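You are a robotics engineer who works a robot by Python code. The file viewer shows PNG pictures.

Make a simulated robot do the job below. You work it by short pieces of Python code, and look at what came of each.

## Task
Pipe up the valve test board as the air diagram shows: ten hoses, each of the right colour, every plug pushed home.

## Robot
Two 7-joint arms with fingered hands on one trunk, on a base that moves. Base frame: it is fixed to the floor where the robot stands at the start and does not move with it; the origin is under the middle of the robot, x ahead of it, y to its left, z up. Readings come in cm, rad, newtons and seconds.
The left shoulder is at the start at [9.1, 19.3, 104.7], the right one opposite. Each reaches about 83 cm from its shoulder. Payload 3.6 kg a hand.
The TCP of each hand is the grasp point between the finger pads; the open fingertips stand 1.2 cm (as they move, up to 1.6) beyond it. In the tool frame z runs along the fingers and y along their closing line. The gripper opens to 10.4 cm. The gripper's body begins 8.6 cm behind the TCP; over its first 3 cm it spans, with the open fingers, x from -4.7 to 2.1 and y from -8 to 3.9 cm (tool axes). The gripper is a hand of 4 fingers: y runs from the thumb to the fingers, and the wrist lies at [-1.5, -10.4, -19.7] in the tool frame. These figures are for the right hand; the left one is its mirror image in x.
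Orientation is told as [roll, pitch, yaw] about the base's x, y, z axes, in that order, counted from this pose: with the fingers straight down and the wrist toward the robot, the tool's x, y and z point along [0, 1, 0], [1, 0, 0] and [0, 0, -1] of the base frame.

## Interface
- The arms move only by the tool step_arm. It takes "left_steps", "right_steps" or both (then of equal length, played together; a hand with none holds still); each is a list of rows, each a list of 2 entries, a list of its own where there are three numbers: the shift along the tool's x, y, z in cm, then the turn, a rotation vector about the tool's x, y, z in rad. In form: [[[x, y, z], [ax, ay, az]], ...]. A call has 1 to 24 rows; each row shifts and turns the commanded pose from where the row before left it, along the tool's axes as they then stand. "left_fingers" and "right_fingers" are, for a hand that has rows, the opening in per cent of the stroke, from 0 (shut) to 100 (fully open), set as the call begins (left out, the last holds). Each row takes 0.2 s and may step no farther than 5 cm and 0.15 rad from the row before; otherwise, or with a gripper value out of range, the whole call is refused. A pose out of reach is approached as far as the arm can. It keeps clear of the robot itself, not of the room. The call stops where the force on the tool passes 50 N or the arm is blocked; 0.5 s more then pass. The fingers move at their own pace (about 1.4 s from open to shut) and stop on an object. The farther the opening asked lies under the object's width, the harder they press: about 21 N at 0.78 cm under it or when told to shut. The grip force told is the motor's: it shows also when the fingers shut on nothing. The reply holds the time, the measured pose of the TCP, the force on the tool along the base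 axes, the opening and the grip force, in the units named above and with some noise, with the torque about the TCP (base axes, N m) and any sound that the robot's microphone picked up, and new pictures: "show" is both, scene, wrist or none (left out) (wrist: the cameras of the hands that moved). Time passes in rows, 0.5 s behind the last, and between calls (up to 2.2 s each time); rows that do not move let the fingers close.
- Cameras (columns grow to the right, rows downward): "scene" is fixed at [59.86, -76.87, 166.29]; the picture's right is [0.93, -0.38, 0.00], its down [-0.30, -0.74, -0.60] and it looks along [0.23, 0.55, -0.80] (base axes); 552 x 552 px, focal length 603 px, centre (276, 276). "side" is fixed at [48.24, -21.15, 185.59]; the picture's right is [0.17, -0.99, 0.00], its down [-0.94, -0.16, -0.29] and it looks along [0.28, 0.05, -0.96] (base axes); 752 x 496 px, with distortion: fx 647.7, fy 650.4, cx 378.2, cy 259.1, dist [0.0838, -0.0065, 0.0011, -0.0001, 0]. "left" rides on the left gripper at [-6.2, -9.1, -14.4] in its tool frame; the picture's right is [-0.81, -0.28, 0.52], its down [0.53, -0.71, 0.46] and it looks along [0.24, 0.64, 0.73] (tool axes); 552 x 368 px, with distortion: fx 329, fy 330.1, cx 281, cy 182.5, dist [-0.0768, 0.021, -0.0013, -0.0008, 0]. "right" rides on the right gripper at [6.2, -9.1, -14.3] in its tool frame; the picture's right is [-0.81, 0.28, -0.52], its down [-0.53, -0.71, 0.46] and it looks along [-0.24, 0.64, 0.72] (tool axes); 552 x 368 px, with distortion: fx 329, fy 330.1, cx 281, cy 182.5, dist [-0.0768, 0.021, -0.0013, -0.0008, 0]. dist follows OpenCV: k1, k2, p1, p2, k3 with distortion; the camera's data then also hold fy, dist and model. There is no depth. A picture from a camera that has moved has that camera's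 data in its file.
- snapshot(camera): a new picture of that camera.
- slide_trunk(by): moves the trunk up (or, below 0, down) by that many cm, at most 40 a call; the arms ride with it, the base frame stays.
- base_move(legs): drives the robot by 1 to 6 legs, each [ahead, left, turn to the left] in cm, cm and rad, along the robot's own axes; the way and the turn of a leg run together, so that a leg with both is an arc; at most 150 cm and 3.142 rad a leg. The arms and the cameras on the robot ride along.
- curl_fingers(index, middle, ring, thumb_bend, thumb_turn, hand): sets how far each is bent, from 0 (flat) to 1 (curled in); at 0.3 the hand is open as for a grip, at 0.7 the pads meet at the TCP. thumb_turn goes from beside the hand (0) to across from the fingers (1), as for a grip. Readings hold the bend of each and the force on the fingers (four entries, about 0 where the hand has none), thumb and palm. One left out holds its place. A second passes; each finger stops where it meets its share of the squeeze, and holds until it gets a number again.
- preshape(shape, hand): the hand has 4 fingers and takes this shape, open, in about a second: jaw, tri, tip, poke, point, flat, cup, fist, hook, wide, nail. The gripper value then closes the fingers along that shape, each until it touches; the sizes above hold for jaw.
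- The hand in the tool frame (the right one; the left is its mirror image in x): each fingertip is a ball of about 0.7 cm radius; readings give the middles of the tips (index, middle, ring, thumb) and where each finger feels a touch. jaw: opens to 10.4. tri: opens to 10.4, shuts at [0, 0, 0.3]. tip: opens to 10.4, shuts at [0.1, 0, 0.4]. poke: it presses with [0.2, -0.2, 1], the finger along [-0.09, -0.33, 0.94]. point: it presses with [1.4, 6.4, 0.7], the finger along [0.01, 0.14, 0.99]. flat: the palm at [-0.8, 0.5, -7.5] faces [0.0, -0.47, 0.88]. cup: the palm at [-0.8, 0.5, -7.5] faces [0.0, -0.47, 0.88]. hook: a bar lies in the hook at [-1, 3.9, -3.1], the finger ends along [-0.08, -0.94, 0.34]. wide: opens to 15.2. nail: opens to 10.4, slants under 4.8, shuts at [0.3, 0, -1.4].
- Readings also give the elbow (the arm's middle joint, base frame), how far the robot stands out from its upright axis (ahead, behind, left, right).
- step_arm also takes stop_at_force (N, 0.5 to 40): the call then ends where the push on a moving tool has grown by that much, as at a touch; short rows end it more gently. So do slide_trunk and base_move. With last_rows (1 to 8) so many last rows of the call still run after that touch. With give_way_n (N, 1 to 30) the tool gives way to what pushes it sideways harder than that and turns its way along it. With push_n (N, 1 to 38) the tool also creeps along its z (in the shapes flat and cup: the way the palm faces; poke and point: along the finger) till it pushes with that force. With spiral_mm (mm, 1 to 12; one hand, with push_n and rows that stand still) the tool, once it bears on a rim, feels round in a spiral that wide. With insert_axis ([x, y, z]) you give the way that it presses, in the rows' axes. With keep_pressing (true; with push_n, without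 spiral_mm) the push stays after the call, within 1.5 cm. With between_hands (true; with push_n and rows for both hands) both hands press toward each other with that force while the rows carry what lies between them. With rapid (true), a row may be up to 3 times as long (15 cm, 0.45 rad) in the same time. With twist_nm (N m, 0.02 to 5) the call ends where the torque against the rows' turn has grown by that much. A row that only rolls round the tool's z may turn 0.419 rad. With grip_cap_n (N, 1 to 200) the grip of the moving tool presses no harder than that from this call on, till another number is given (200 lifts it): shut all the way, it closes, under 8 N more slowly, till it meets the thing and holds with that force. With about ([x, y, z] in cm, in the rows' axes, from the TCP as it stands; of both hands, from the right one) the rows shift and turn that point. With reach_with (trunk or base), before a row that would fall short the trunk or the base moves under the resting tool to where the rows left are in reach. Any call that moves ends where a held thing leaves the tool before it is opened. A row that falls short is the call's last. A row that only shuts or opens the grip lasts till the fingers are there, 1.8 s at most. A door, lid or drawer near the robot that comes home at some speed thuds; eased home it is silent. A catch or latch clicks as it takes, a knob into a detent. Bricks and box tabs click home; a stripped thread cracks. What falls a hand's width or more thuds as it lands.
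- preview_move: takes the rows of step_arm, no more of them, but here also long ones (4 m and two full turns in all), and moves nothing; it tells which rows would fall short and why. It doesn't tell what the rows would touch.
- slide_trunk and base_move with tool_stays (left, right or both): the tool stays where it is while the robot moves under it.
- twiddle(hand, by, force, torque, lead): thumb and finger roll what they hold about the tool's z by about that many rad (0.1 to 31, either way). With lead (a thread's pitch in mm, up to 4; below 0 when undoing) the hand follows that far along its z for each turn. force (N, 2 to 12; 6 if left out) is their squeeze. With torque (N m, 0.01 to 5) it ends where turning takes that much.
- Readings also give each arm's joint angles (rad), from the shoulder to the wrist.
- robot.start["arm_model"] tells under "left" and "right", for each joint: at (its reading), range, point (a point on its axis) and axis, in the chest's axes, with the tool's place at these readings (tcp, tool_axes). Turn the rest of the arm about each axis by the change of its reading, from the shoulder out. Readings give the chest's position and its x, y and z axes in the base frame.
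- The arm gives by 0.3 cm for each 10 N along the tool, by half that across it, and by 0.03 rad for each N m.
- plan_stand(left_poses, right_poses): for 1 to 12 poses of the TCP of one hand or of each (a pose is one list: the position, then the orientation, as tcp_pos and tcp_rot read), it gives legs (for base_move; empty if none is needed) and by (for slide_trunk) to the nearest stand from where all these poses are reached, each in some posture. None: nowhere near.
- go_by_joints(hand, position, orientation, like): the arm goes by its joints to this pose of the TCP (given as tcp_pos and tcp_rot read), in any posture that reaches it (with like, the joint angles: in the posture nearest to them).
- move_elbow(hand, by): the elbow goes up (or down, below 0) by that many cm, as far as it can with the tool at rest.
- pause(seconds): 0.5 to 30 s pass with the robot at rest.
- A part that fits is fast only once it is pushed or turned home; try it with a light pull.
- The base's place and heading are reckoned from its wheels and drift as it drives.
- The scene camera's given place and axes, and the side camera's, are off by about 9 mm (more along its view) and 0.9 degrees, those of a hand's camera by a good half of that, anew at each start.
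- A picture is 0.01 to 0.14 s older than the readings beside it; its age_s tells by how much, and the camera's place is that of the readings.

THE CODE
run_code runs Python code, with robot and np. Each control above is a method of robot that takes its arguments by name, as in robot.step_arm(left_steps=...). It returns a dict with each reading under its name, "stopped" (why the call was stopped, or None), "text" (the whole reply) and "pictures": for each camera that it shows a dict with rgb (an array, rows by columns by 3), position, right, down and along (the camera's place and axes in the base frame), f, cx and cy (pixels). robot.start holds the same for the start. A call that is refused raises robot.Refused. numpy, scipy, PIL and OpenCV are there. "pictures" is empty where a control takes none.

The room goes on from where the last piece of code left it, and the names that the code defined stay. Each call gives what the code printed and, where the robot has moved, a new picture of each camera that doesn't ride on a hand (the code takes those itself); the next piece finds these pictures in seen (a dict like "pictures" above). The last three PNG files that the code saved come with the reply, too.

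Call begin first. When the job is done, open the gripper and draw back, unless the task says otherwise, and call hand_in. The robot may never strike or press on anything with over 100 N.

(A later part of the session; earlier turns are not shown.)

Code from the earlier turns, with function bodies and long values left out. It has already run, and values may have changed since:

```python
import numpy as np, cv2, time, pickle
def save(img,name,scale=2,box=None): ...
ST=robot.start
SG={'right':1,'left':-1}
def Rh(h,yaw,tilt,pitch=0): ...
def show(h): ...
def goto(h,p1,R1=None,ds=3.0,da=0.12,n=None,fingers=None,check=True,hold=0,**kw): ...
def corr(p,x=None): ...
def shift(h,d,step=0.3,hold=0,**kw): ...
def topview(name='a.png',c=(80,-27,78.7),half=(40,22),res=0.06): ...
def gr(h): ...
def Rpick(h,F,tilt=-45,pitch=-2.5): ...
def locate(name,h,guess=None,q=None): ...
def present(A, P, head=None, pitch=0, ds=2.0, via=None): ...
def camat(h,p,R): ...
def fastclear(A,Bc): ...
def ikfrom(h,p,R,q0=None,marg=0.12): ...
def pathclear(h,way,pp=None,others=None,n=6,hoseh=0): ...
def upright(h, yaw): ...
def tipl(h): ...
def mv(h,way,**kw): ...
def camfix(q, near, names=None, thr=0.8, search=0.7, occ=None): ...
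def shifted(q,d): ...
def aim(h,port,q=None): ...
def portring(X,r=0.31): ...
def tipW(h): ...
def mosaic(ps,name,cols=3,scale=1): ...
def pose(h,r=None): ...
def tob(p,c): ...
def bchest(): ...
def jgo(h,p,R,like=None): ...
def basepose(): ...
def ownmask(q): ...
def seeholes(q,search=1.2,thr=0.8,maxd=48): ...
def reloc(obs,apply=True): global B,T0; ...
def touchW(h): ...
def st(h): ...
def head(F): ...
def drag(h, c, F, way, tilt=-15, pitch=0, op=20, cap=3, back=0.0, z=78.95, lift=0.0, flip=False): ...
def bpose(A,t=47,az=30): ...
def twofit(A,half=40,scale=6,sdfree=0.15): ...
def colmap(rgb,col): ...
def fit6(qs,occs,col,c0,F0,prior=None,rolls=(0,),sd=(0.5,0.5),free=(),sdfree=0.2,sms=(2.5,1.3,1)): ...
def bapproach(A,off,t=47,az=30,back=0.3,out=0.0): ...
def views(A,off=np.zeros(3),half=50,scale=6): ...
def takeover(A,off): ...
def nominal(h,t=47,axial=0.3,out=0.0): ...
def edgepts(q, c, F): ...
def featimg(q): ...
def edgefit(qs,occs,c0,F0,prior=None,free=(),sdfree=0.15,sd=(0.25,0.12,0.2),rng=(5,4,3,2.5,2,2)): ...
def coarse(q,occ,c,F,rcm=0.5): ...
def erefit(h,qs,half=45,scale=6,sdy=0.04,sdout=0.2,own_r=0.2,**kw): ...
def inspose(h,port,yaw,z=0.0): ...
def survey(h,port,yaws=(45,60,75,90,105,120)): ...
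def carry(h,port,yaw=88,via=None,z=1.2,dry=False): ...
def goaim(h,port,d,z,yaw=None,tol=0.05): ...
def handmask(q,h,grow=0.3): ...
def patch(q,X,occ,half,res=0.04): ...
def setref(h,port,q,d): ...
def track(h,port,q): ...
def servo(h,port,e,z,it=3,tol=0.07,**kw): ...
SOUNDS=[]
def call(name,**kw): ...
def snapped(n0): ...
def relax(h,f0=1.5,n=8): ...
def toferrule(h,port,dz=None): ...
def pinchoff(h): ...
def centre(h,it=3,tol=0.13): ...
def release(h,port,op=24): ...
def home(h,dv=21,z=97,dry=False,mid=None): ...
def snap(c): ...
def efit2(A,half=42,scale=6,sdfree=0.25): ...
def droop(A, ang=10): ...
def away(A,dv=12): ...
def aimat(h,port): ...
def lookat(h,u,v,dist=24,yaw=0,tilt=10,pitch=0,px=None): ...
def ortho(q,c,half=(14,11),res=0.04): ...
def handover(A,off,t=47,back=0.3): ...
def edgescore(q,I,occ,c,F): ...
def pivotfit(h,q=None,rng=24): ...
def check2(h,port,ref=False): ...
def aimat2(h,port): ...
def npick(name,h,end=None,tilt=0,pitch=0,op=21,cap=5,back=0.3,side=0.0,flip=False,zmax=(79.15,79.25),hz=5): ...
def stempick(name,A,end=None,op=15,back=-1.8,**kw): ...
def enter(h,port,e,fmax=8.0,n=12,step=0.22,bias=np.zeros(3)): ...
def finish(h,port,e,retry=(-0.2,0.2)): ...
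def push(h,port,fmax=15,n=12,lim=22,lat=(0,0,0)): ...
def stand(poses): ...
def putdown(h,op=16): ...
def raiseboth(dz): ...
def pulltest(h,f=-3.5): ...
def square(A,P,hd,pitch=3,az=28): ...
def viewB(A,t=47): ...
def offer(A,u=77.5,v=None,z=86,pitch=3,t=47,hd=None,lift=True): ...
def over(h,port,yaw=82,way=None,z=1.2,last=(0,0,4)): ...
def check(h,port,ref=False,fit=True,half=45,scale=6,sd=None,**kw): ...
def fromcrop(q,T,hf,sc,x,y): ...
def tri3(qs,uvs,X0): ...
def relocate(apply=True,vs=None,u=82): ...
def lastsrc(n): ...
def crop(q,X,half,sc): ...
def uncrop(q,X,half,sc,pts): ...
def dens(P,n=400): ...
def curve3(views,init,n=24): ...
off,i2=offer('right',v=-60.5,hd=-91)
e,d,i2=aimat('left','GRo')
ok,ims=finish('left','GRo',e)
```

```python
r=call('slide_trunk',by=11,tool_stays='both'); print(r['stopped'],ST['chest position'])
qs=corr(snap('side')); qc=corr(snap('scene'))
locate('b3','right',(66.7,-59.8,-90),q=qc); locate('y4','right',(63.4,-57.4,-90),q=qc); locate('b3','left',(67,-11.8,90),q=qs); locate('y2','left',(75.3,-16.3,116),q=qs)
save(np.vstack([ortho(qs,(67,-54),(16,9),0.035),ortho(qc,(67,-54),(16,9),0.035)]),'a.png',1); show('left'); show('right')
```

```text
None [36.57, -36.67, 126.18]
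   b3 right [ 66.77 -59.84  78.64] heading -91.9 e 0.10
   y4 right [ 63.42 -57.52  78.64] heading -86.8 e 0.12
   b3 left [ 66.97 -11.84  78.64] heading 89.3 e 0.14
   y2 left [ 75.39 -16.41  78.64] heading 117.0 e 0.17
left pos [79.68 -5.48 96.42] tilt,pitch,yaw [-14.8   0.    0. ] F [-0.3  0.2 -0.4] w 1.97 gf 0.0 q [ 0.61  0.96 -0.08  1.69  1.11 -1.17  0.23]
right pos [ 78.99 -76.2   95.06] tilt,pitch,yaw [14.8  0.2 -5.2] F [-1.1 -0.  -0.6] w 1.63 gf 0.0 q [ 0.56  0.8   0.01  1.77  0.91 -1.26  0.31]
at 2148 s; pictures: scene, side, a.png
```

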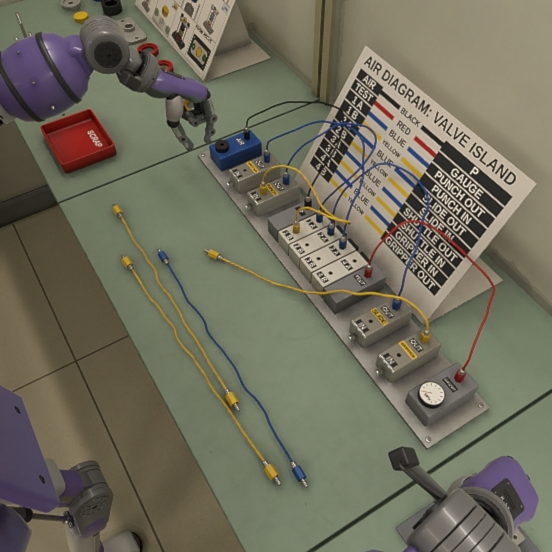

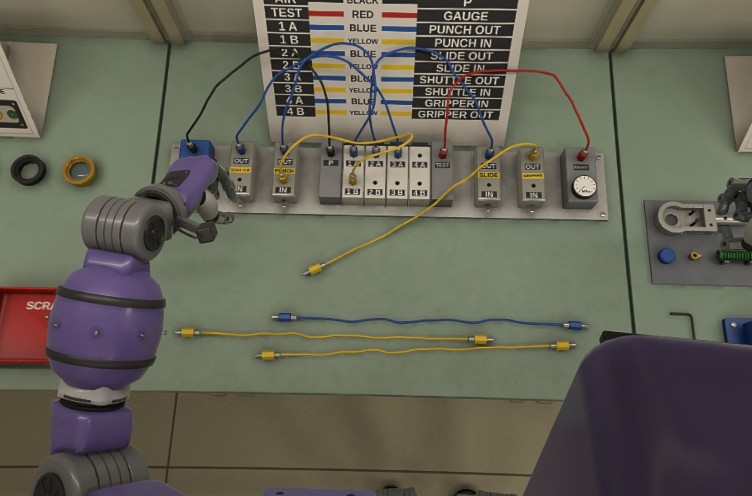

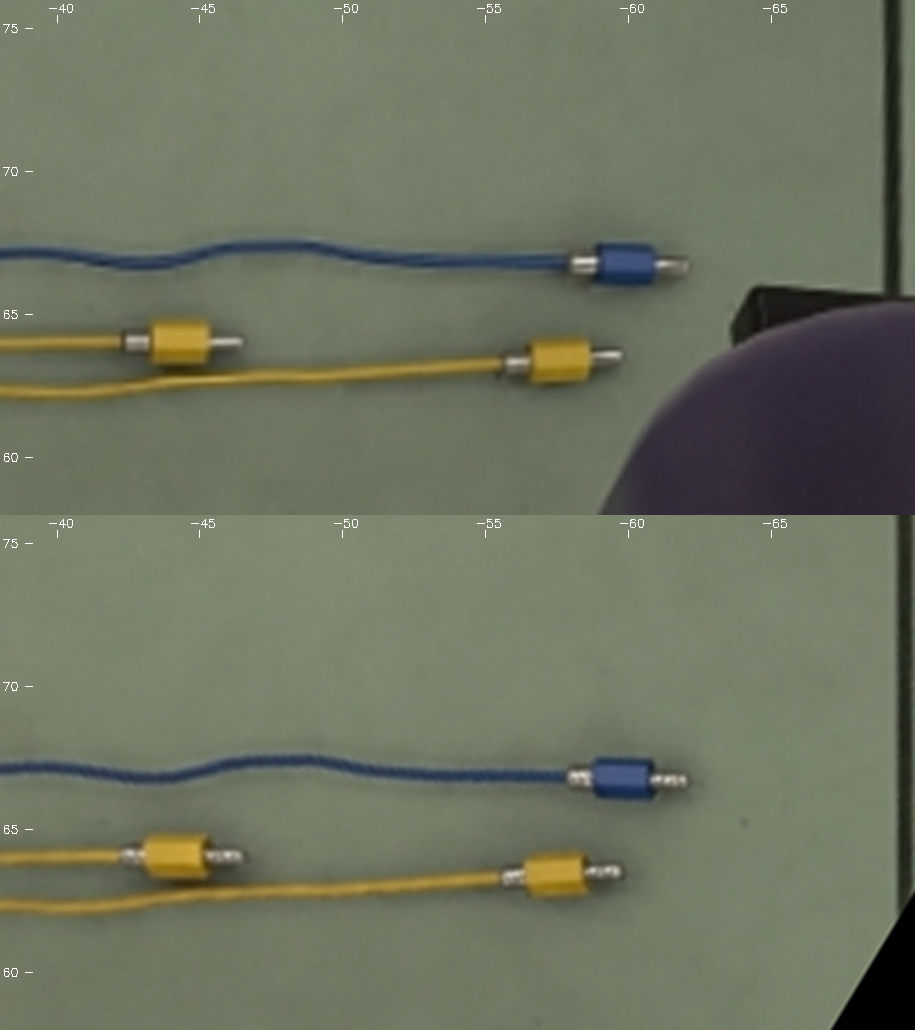

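```python
locate('b3','right',q=qs)
goto('left',[79,-28,97],Rh('left',0,20,0))
ims=[stempick('b3','right',hz=4)]
shift('right',[1,0.3,3],0.6); droop('right')
present('right',(76,-59.5,86),head=-89,pitch=3,ds=1.2); gr('right')
r=call('slide_trunk',by=-10,tool_stays='both'); print(r['stopped'],ST['chest position']); gr('right')
off,i2=offer('right',u=77,v=-59.5,hd=-88,lift=False)
print(off); mosaic(ims+i2,'a.png',3); show('left');show('right')
```

```text
b3 right [ 66.74 -59.8   78.64] heading -91.7 e 0.14
   pick clearance 3.77
   own-cam offset [-0.01 -0.05  0.  ] dhead -0.0 e 0.16
   touch tips z [78.65 78.8 ] mid off [-0.    0.06  0.09]
   shut tips z [78.63 78.94]
  right w 0.21 gf 4.6 ff 3.2 3.1 tips [ 0.41  0.57 -1.39] [ 0.18 -1.12 -1.7 ] touch [[0.37, 0.07, -1.23], [0.3, -0.6, -1.43]] F [-0.1 -0.8 -0.2]
  right w 0.09 gf 8.3 ff 6.5 6.4 tips [ 0.41  0.57 -1.39] [ 0.32 -1.04 -1.56] touch [[0.46, 0.1, -1.29], [0.31, -0.47, -1.4]] F [0.1 0.  0.1]
  right w 0.05 gf 8.4 ff 6.8 7.1 tips [ 0.47  0.53 -1.44] [ 0.11 -1.   -1.56] touch [[0.32, 0.14, -1.27], [0.32, -0.44, -1.39]] F [ 0.2  0.3 -0.2]
None [39.65, -36.25, 115.68]
  right w 0.04 gf 8.1 ff 6.5 6.7 tips [ 0.47  0.53 -1.44] [ 0.11 -1.   -1.56] touch [[0.24, -0.04, -1.31], [0.31, -0.47, -1.28]] F [-0.6  0.7 -0.9]
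  right w 0.04 gf 8.0 ff 6.5 6.7 tips [ 0.47  0.53 -1.44] [ 0.11 -1.   -1.56] touch [[0.29, -0.05, -1.28], [0.3, -0.52, -1.25]] F [0.1 0.1 0.1]
   fit right ang -102.5 ydev 6.4 | axial -1.65 out 0.13 y -0.17 | off-flat 26.7 e 0.0074 [0.41]
   fit right ang -103.6 ydev 5.5 | axial -1.71 out 0.07 y -0.14 | off-flat 25.8 e 0.0085 [0.39]
   B path [9.0, ('t0', 0), 4.71]
   az 29 armclear 5.1
   fit right ang -104.5 ydev 4.6 | axial -1.70 out 0.06 y -0.14 | off-flat 26.4 e 0.0076 pitch 5.1 B offset [-0.    0.11 -0.11] [0.37 0.  ]
   efit right ang -104.1 ydev 2.4 | axial -1.67 out 0.19 y -0.06 | off-flat 27.0 e 0.45 n 116 pitch 5.0 head -91.6 B offset [ 0.04  0.17 -0.1 ]
[ 0.037  0.167 -0.103]
left pos [ 75.17 -54.61  88.75] tilt,pitch,yaw [-47.9 -29.    3.6] F [ 0.3 -0.4 -0.5] w 2.32 gf 0.0 q [ 0.6   0.13 -0.76  2.08 -0.23 -0.7   1.08]
right pos [ 77.2  -61.31  84.67] tilt,pitch,yaw [ 8.9  4.7 -4.4] F [0.2 0.1 0.1] w 0.06 gf 8.4 q [ 0.81  0.53 -0.21  2.14  0.51 -1.66  0.6 ]
at 2173 s; pictures: scene, side, a.png
```

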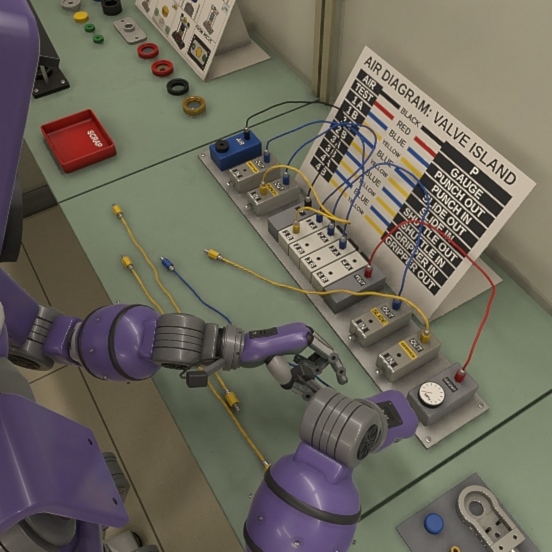

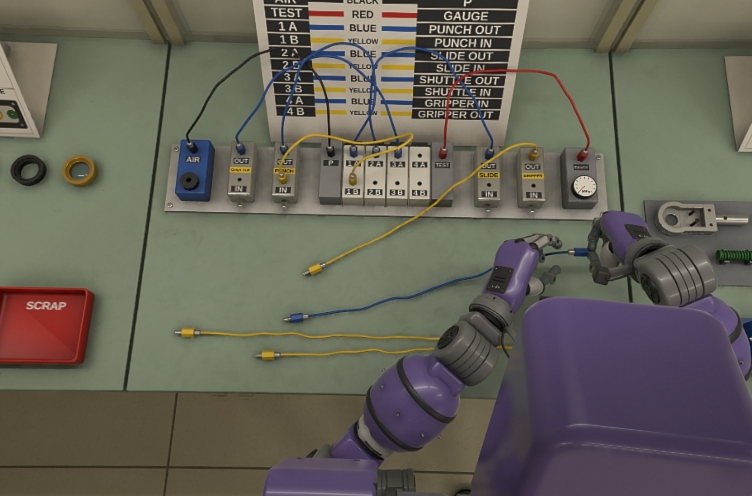

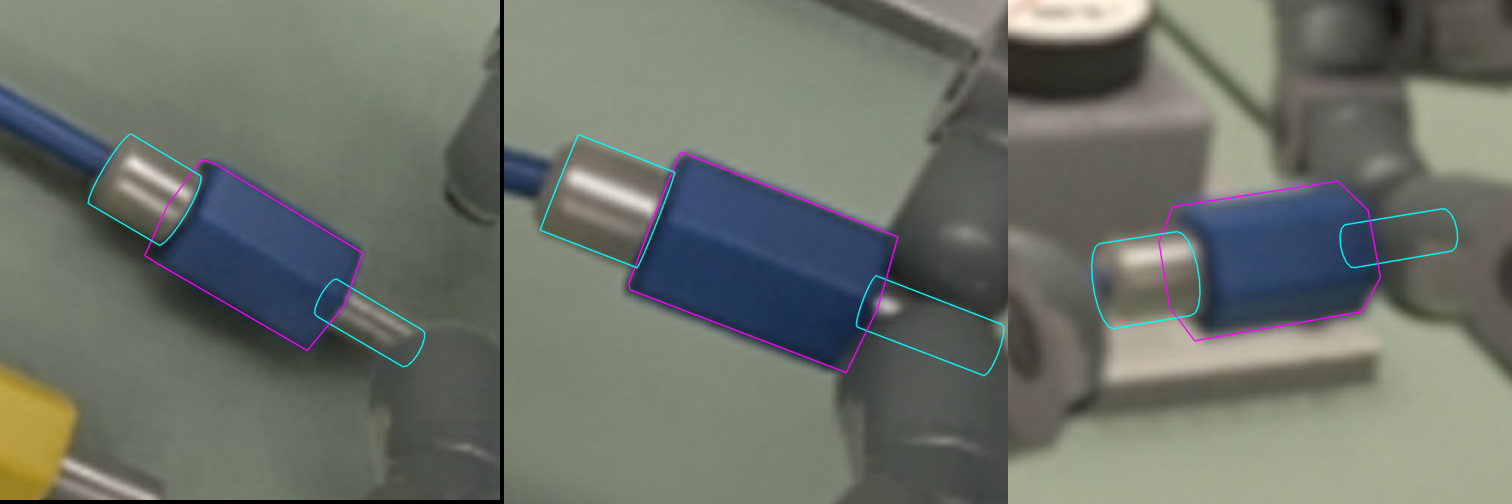

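```python
ims=handover('right',off,t=45)
away('right'); show('right')
survey('left','GRi',(70,80,90))
mosaic(ims[-4:],'a.png',4); show('left')
```

```text
az 28 clear (0.68, 'i0', 'i0') (5.98, 't0', 0)
   efit right ang -104.4 ydev 5.0 | axial -1.63 out 0.22 y -0.12 | off-flat 27.6 e 0.34 n 113 pitch 5.0 head -88.9 B offset [0.05 0.09 0.01]
   B off [-0.06 -0.11  0.  ] ang 2.7
   armclear 2.8
  left w 1.05 gf 3.1 ff 3.0 2.6 tips [-0.16  1.02  0.41] [-0.09 -1.41  0.27] touch [[-0.03, 0.47, 0.45], [0.13, -0.75, 0.27]] F [ 0.4 -0.2  0.2]
  right w 0.05 gf 8.0 ff 6.2 6.7 tips [ 0.47  0.53 -1.44] [ 0.19 -1.01 -1.45] touch [[0.29, 0.05, -1.26], [0.38, -0.52, -1.24]] F [-0.3  0.1 -0.2]
  left w 1.06 gf 8.6 ff 7.7 7.7 tips [-0.16  1.02  0.41] [ 0.04 -1.3   0.23] touch [[-0.01, 0.47, 0.39], [-0.01, -0.78, 0.29]] F [-0.2  0.1 -0.4]
  left w 1.06 gf 8.8 ff 7.7 7.8 tips [-0.16  1.02  0.41] [ 0.04 -1.3   0.23] touch [[-0.11, 0.47, 0.42], [-0.01, -0.84, 0.28]] F [-0.6 -0.3 -0.1]
   efit left ang 41.8 ydev -0.1 | axial 0.22 out -0.21 y 0.03 | off-flat 0.7 e 0.48 n 117 [array([ 0.  , -0.14,  0.01])]
right pos [ 79.1  -75.55  94.98] tilt,pitch,yaw [15.1 -0.1 -5.1] F [-0.1 -0.2 -0.1] w 1.76 gf 0.1 q [ 0.88  0.75  0.21  1.97  0.94 -1.66  0.37]
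70 (0.85, 't0', 1) (1.83, 'i1', 1) (1.83, 'i1', 1) [ 1.7   0.16 -1.49  1.48  0.39 -0.98  0.11] [ 1.71  0.16 -1.51  1.48  0.4  -0.97  0.12]
80 (0.85, 't0', 1) (1.83, 'i1', 1) (1.83, 'i1', 1) [ 1.8   0.23 -1.61  1.5   0.54 -0.77  0.02] [ 1.72  0.23 -1.5   1.5   0.53 -0.81 -0.08]
90 (0.85, 't0', 1) (1.83, 'i1', 1) (1.83, 'i1', 1) [ 1.95  0.25 -1.82  1.48  0.72 -0.51 -0.04] [ 1.74  0.27 -1.52  1.48  0.75 -0.66 -0.34]
left pos [ 77.01 -58.79  85.92] tilt,pitch,yaw [-50.5 -28.    0.8] F [-0.1 -0.3 -0.8] w 1.06 gf 8.8 q [ 0.68  0.08 -0.79  1.86 -0.18 -0.54  1.11]
at 2186 s; pictures: scene, side, a.png
```

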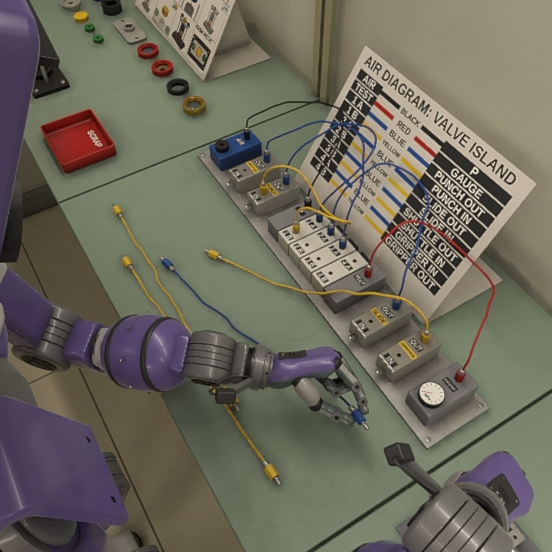

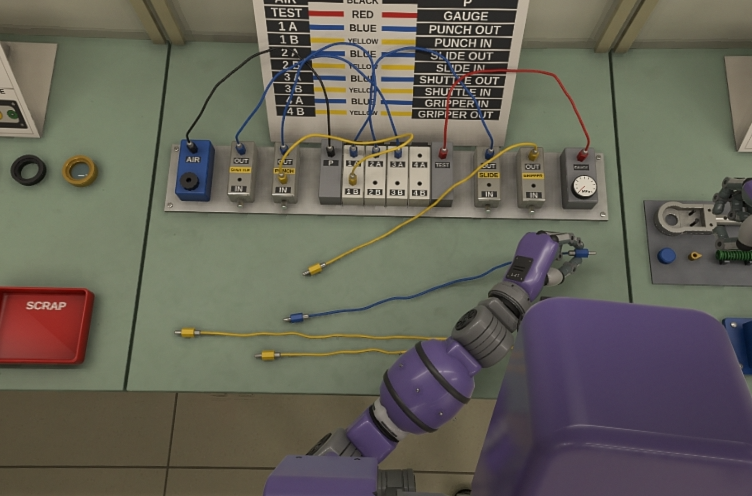

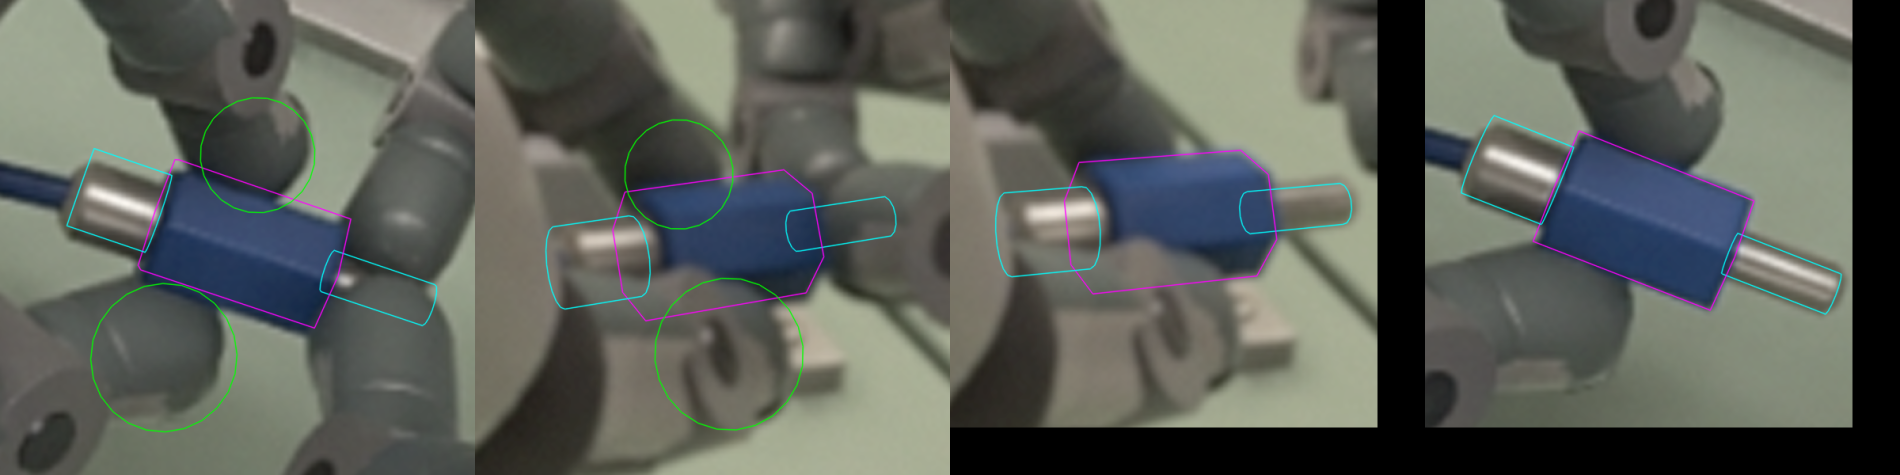

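```python
ims=over('left','GRi',80,[((81,-59,90),0.4),((85,-58,91.5),0.9),((87.5,-55,90),1)],last=(-1,0,2))
e,d,i2=aimat('left','GRi'); print(e,d)
mosaic(ims+i2,'a.png',3)
```

```text
path [2.85, ('t0', 1), 12.08]
  left w 1.06 gf 9.0 ff 7.7 7.7 tips [-0.16  1.02  0.41] [-0.05 -1.27  0.16] touch [[-0.16, 0.51, 0.35], [-0.09, -0.75, 0.37]] F [ 0.2  0.2 -0.1]
left pos [ 90.02 -53.29  86.44] tilt,pitch,yaw [ 41.4  -0.3 -79.8] F [ 0.2  0.2 -0.1] w 1.06 gf 9.0 q [ 1.72  0.23 -1.48  1.5   0.56 -0.83 -0.11]
   pivot [(0.481, np.float64(4.0), 0.1, 0), (0.479, np.float64(2.0), 0.1, 0), (0.465, np.float64(6.0), 0.1, 0)]
   efit left ang 45.1 ydev -0.4 | axial 0.28 out -0.10 y 0.03 | off-flat 2.9 e 0.64 n 56 []
   pivoted 3.4, kept 1.0
   efit left ang 43.7 ydev 0.4 | axial 0.30 out -0.05 y 0.05 | off-flat 3.4 e 0.64 n 56 []
   cam shift [-0.    0.03 -0.02] ['GRi'] tip-port [ 0.18 -0.02  0.98] axis [-0.022 -0.025 -0.999]
   efit left ang 42.2 ydev 1.4 | axial 0.29 out -0.04 y 0.05 | off-flat 1.7 e 0.35 n 54 []
   cam shift [0.05 0.07 0.03] 0.96 tip-port [0.01 0.03 0.37] axis [-0.021 -0.028 -0.999]
[0.009 0.026 0.375] [0.051 0.07  0.027]
at 2194 s; pictures: scene, side, a.png
```

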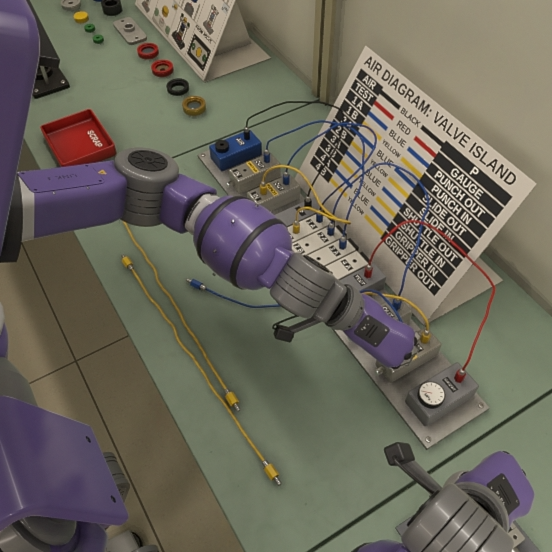

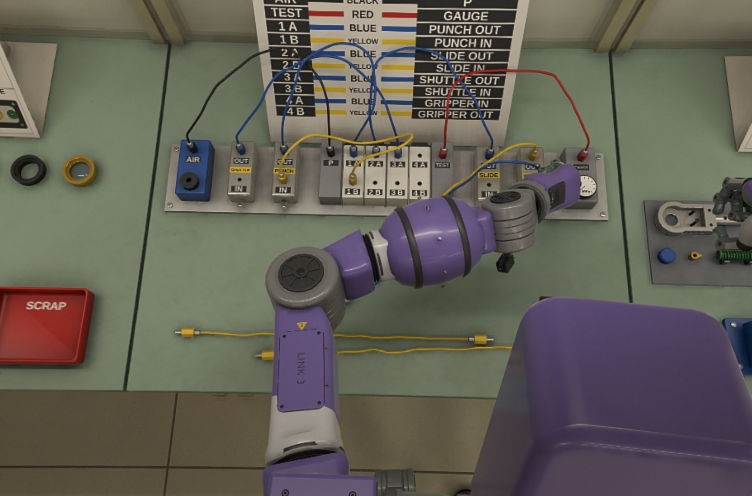

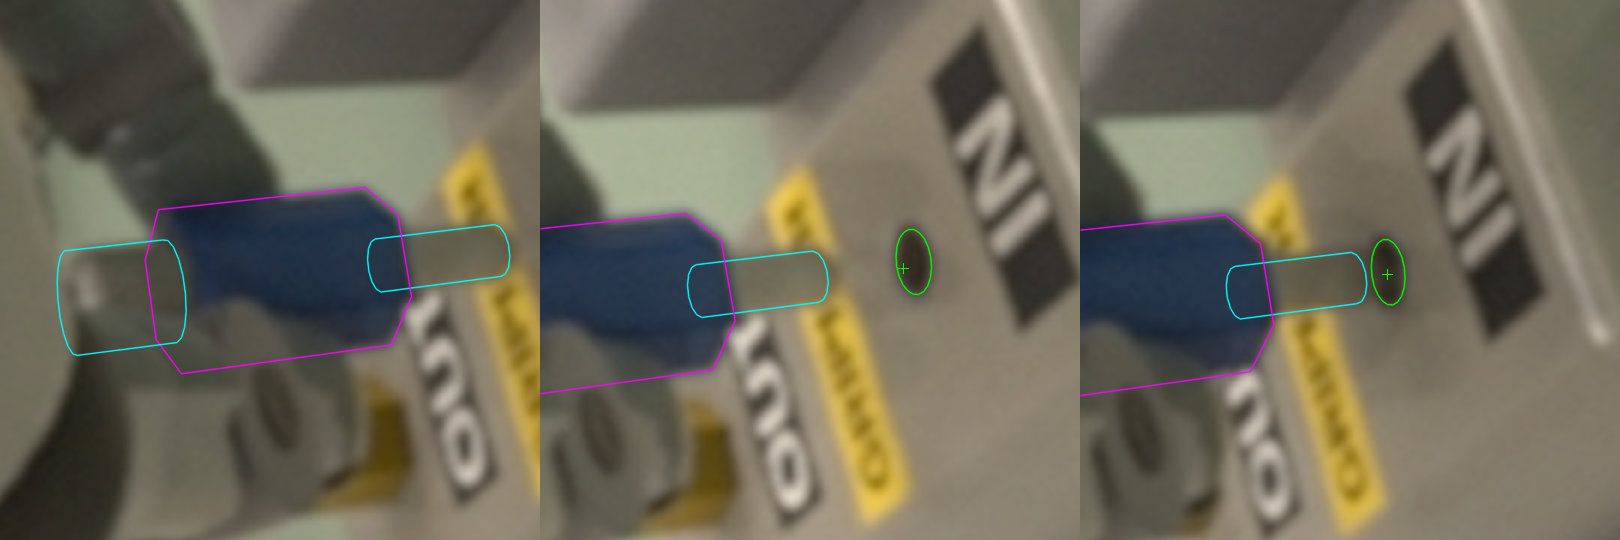

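```python
ok,ims=finish('left','GRi',e); print(ok,SOUNDS[-2:])
if ok:
    ims.append(release('left','GRi',op=19)); home('left',dv=34,z=96,mid=(78,-42,99))
    topview('b.png',c=(78,-36,78.7),half=(34,22),res=0.06)
mosaic(ims,'a.png',5)
```

```text
tip [ 0.   -0.06  0.14] F [ 0.3  0.3 -0.3] w 1.06 0.96
   tip [-0.07  0.04 -0.01] F [ 0.6 -0.5  0.3] w 1.05 0.95
   tip [-0.01  0.   -0.25] F [ 0.6 -0.8  2. ] w 1.05 0.96
   tip [-0.14  0.   -0.3 ] F [0.1 0.2 3.6] w 1.05 0.95
   tip [ 0.01 -0.05 -0.61] F [ 0.5 -0.4  3.6] w 0.99 0.95
   tip [ 0.07 -0.06 -0.73] F [0.1 0.1 5.5] w 0.96 0.94
   tip [ 0.04 -0.1  -0.77] F [-0.1  1.   7.5] w 0.96 0.94
   tip [ 0.1  -0.12 -0.88] F [-0.4  0.7 10. ] w 0.94 0.95
   pp [ 89.9  -53.15  85.64] F [-0.3 -0.6  0.5] w 0.23 ff 4.6 3.6 touch [ 90.01 -53.63  85.34] [ 89.76 -52.78  85.72]
   pinch off [-0.03 -0.    0.  ] span 0.97
   pp [ 89.73 -53.36  85.6 ] F [ 0.3 -0.8  4.3] w 0.04 ff 11.8 8.8 touch [ 89.86 -53.97  85.33] [ 89.79 -53.02  85.69]
   pp [ 89.83 -53.36  85.58] F [ 0.1 -0.9  6.8] w 0.09 ff 12.5 10.0 touch [ 89.92 -53.91  85.22] [ 89.87 -52.86  85.63]
   pp [ 89.94 -53.4   85.46] F [ 0.  -1.  10.2] w 0.27 ff 13.2 10.8 touch [ 90.07 -53.92  85.12] [ 89.88 -52.95  85.39]
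   pp [ 89.85 -53.44  85.37] F [ 0.4  0.3 13.3] w 0.29 ff 13.9 11.9 touch [ 89.88 -53.95  85.04] [ 89.71 -52.91  85.27]
  [ heard: snap ]
   pp [ 89.76 -53.5   85.02] F [-0.1  0.9 11.4] w 0.24 ff 11.9 12.5 touch [ 89.86 -53.93  84.67] [ 89.7  -53.08  84.88]
   pp [ 89.73 -53.5   84.97] F [-0.3  1.3 16. ] w 0.24 ff 12.8 14.1 touch [ 89.95 -54.1   84.6 ] [ 89.75 -53.06  84.84]
True [(2121.1, 'heard: snap'), (2217.6, 'heard: snap')]
   pull 0.0 N z 85.91
left pos [ 83.19 -54.48  92.74] tilt,pitch,yaw [ 42.   -0.9 -80. ] F [ 0.6 -0.8  0.2] w 1.97 gf 0.0 q [ 1.76  0.26 -1.41  1.83  0.52 -1.12  0.02]
  ! left q2 1.42
left pos [79.92 -7.49 96.75] tilt,pitch,yaw [-14.6   0.   -0.1] F [0.4 1.  0.7] w 1.97 gf 0.1 q [ 0.91  1.07  0.01  1.9   1.21 -1.42  0.42]
at 2242 s; pictures: scene, side, b.png, a.png
```

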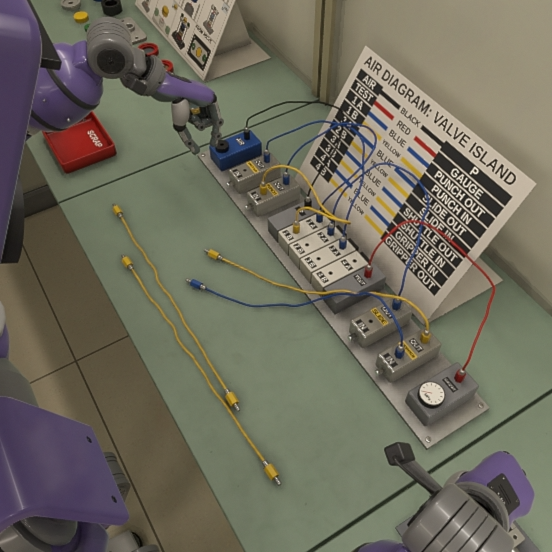

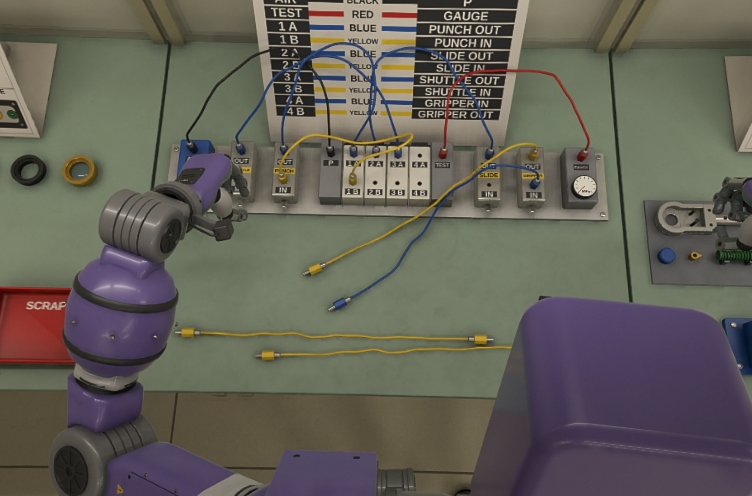

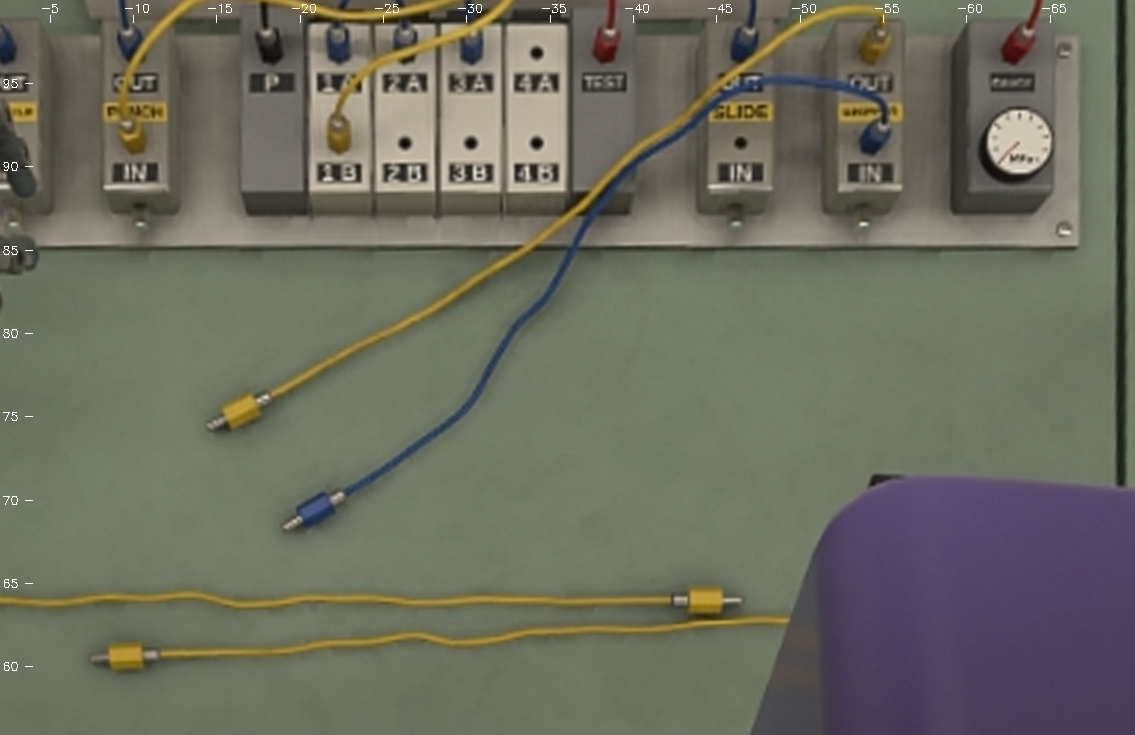

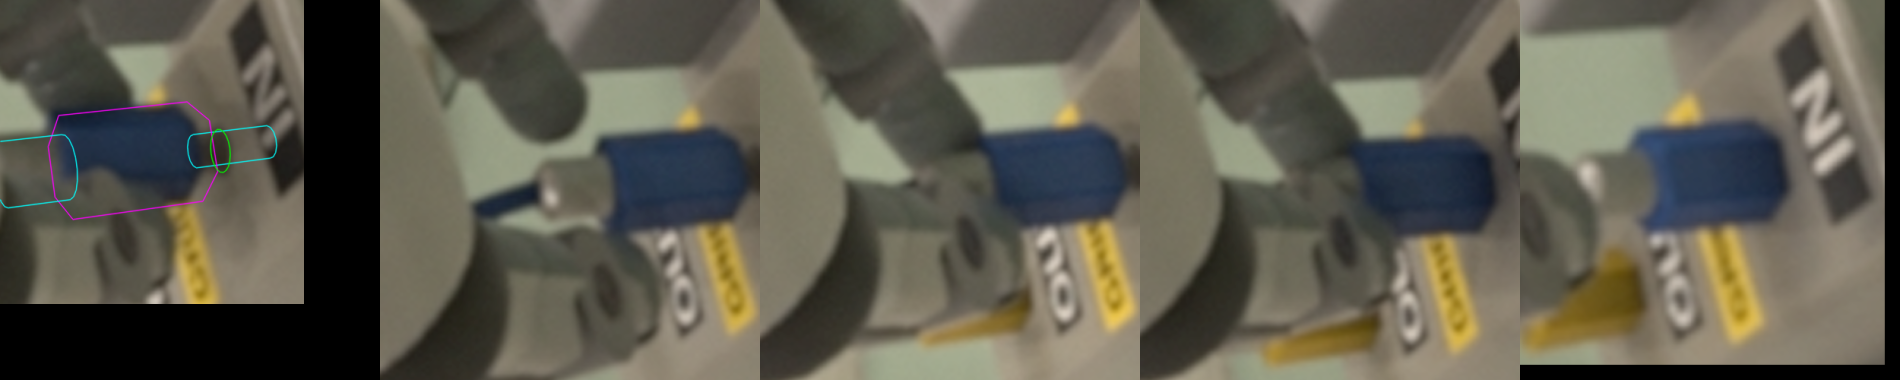

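```python
q=corr(snap('side')); c,F=locate('b3','left',(69.4,-21,120),q=q); locate('y2','left',q=q)
r=call('slide_trunk',by=10,tool_stays='both'); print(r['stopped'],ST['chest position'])
R=Rpick('left',F,0,0); P=c+1.85*F[:,2]; pp=np.array([0.25*SG['left'],0,-1.45])
for dz in (0,4): print(ikfrom('left',P+[0,0,dz]-R@pp,R))
print(lastsrc('Rpick')); print(lastsrc('arc'))
```

```text
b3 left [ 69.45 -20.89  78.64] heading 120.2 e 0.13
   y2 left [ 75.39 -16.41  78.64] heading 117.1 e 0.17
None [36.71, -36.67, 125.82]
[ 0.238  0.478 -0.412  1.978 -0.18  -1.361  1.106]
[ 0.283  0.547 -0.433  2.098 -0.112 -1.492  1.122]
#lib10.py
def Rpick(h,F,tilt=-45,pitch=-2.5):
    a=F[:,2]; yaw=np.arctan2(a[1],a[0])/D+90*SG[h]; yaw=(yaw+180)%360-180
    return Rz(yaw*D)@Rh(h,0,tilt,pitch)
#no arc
at 2244 s; pictures: scene, side
```

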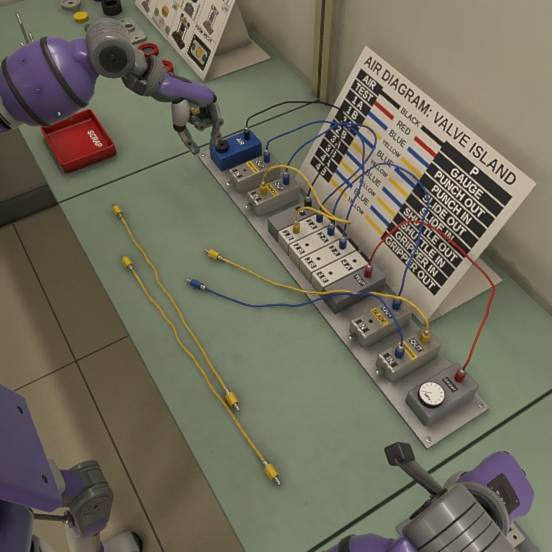

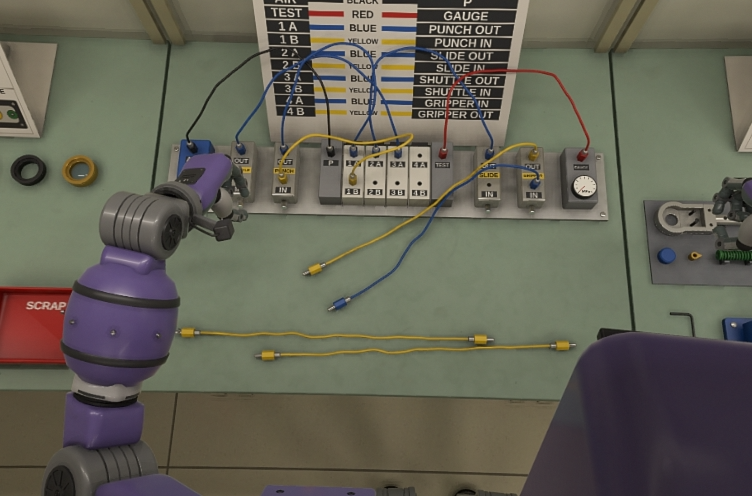

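```python
goto('right',[78,-56,98],Rh('right',0,20,0))
ims=[stempick('b3','left',hz=4)]
shift('left',[0.8,-0.3,3],0.6); droop('left')
present('left',(76,-20,86.5),head=98,pitch=3,ds=1.2); gr('left')
r=call('slide_trunk',by=-10,tool_stays='both'); print(r['stopped'],ST['chest position']); gr('left')
off,i2=offer('left',u=77,v=-20.5,z=86.5,hd=96,lift=False)
print(off); mosaic(ims+i2,'a.png',3); show('left');show('right')
```

```text
pick clearance 13.45
   own-cam offset [-0.08 -0.07  0.  ] dhead -0.3 e 0.15
   touch tips z [78.63 78.76] mid off [ 0.25 -0.07  0.06]
   shut tips z [78.7  78.79]
  left w 0.26 gf 5.3 ff 3.1 3.0 tips [-0.44  0.6  -1.42] [-0.17 -1.11 -1.53] touch [[-0.36, 0.09, -1.33], [-0.28, -0.51, -1.45]] F [-0.5 -0.2 -0.8]
  left w 0.13 gf 7.9 ff 6.1 6.1 tips [-0.44  0.55 -1.46] [-0.32 -0.97 -1.66] touch [[-0.4, 0.08, -1.33], [-0.35, -0.47, -1.39]] F [ 0.  -0.  -0.3]
  left w 0.08 gf 7.6 ff 6.3 6.4 tips [-0.41  0.47 -1.39] [-0.31 -1.03 -1.52] touch [[-0.38, 0.03, -1.3], [-0.29, -0.5, -1.39]] F [ 0.1 -0.3 -0.3]
None [39.7, -36.37, 115.8]
  left w 0.08 gf 8.5 ff 6.2 6.3 tips [-0.41  0.47 -1.39] [-0.31 -1.03 -1.52] touch [[-0.38, 0.11, -1.25], [-0.31, -0.51, -1.45]] F [ 0.   0.2 -0.5]
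  left w 0.08 gf 8.1 ff 6.2 6.2 tips [-0.41  0.47 -1.39] [-0.31 -1.03 -1.52] touch [[-0.39, 0.1, -1.3], [-0.39, -0.47, -1.46]] F [ 0.7 -0.1 -0.4]
   fit left ang -103.4 ydev 7.5 | axial -1.79 out -0.04 y -0.22 | off-flat -27.4 e 0.0059 [0.01]
   fit left ang -104.0 ydev 7.9 | axial -1.80 out -0.10 y -0.24 | off-flat -24.8 e 0.0058 [0.]
   B path [8.84, ('i1', 50), 4.72]
   az 30 armclear 4.6
   fit left ang -105.5 ydev 6.4 | axial -1.78 out 0.03 y -0.17 | off-flat -28.5 e 0.0069 pitch 5.1 B offset [-0.03 -0.12 -0.17] [0.09 0.19]
   efit left ang -105.3 ydev 3.1 | axial -1.75 out 0.22 y -0.05 | off-flat -28.5 e 0.29 n 117 pitch 5.2 head 100.2 B offset [ 0.02 -0.12 -0.11]
[ 0.016 -0.124 -0.112]
left pos [ 76.89 -18.59  85.07] tilt,pitch,yaw [-9.8  4.3 13.7] F [ 0.   0.1 -0.1] w 0.04 gf 7.5 q [ 0.77  0.72 -0.22  2.18  0.56 -1.6   0.85]
right pos [ 75.54 -25.67  89.51] tilt,pitch,yaw [ 46.9 -30.3   3.5] F [ 0.2  0.1 -0. ] w 2.62 gf 0.1 q [ 0.7   0.09 -0.78  2.01 -0.04 -0.68  0.92]
at 2274 s; pictures: scene, side, a.png
```

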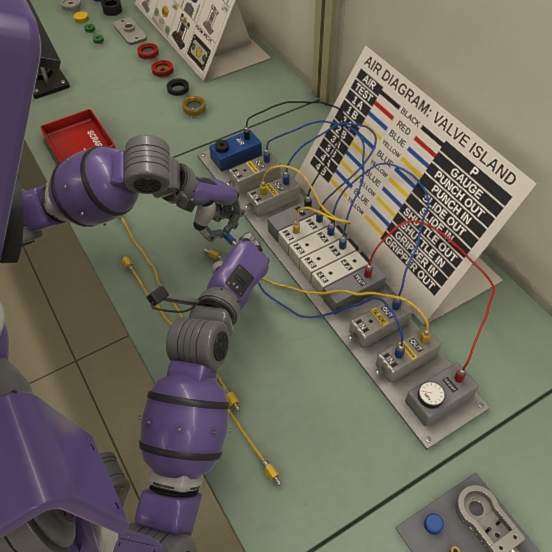

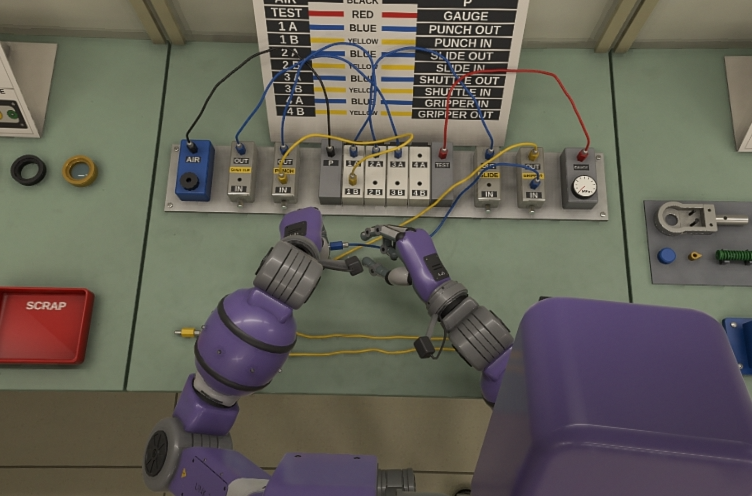

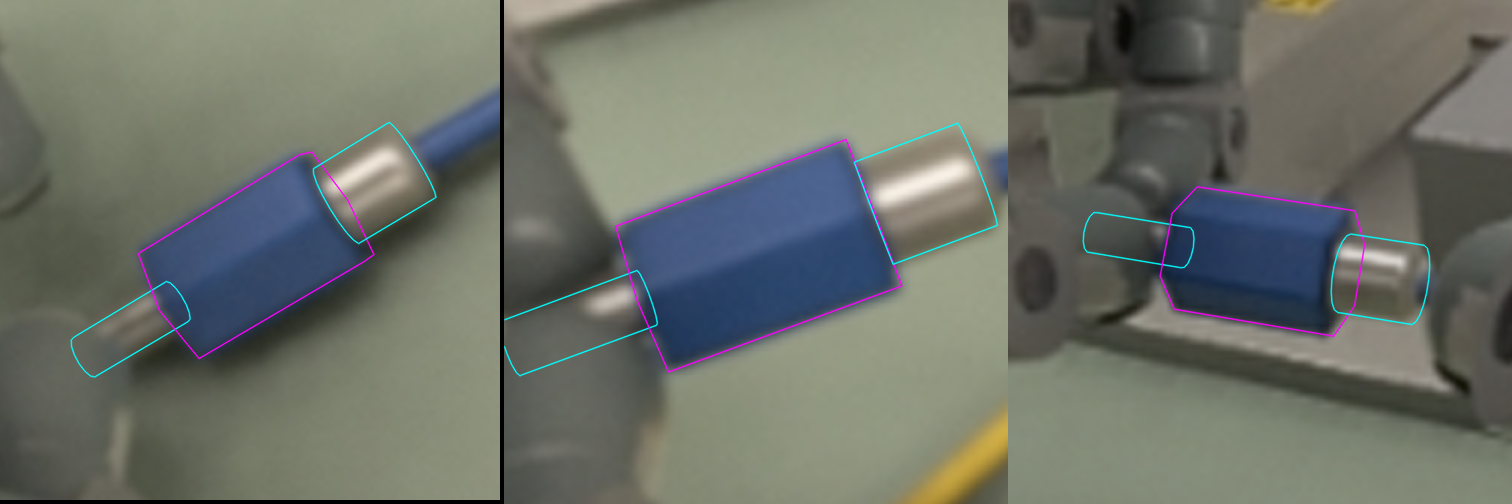

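```python
ims=handover('left',off,t=45)
away('left'); show('left')
survey('right','4A',(74,80,86,92))
mosaic(ims[-4:],'a.png',4); show('right')
qs=corr(snap('side')); qc=corr(snap('scene')); mosaic([crop(qs,(93,-29,87),75,5),crop(qc,(93,-29,87),75,5)],'b.png',2)
```

```text
az 27 clear (0.82, 'i0', 'i0') (6.36, 't0', 0)
   efit left ang -105.5 ydev 2.9 | axial -1.75 out 0.21 y -0.05 | off-flat -28.1 e 0.29 n 118 pitch 5.5 head 100.4 B offset [ 0.06 -0.05  0.04]
   B off [-0.1   0.06  0.1 ] ang 0.5
   armclear 3.1
  right w 0.67 gf 3.5 ff 3.2 3.2 tips [0.08 1.12 0.45] [-0.02 -1.31  0.4 ] touch [[0.13, 0.61, 0.41], [-0.05, -0.69, 0.3]] F [ 0.1 -0.2 -0.1]
  left w 0.01 gf 8.2 ff 6.6 6.6 tips [-0.45  0.67 -1.38] [-0.31 -1.03 -1.52] touch [[-0.4, 0.1, -1.24], [-0.35, -0.49, -1.47]] F [-0.1  0.4 -0.1]
  right w 0.65 gf 9.6 ff 9.2 9.3 tips [0.17 1.   0.41] [-0.02 -1.31  0.4 ] touch [[0.13, 0.59, 0.35], [-0.01, -0.71, 0.3]] F [-0.2  0.3  0.1]
  right w 0.66 gf 8.7 ff 9.2 9.2 tips [0.17 1.   0.41] [-0.02 -1.31  0.4 ] touch [[0.14, 0.61, 0.42], [0.04, -0.72, 0.38]] F [ 0.7 -0.4 -0.1]
   efit right ang 43.1 ydev -1.9 | axial 0.24 out -0.22 y 0.09 | off-flat -1.0 e 0.33 n 116 [array([-0.03,  0.18, -0.  ])]
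left pos [78.97 -4.52 95.15] tilt,pitch,yaw [-15.2  -0.1   4.6] F [-0.2  0.1  0.8] w 1.67 gf 0.1 q [ 0.76  0.98  0.21  1.9   1.12 -1.47  0.38]
74 (0.25, 'i1', 20) (0.25, 'i1', 20) (-0.06, 'm2', 26) [ 1.78  0.24 -1.56  1.36  0.54 -0.7  -0.01] [ 1.72  0.23 -1.47  1.36  0.52 -0.73 -0.1 ]
80 (0.43, 'i1', 20) (0.43, 'i1', 20) (0.27, 'm2', 26) [ 1.85  0.26 -1.66  1.35  0.66 -0.56 -0.09] [ 1.73  0.26 -1.48  1.35  0.66 -0.64 -0.26]
86 (0.62, 'i1', 20) (0.62, 'i1', 20) (0.5, 'r2', 26) [ 1.95  0.27 -1.82  1.33  0.82 -0.39 -0.16] [ 1.76  0.29 -1.51  1.33  0.85 -0.54 -0.46]
92 (0.58, 't1', 32) (0.58, 't1', 32) (0.58, 't1', 43) [ 2.11  0.22 -2.08  1.29  1.02 -0.16 -0.18] [ 1.79  0.3  -1.56  1.29  1.11 -0.46 -0.72]
right pos [ 77.3  -21.02  86.19] tilt,pitch,yaw [ 51.1 -26.8   7.5] F [-1.   0.7  0.1] w 0.66 gf 8.9 q [ 0.82  0.06 -0.85  1.74  0.11 -0.5   0.94]
at 2289 s; pictures: scene, side, a.png, b.png
```

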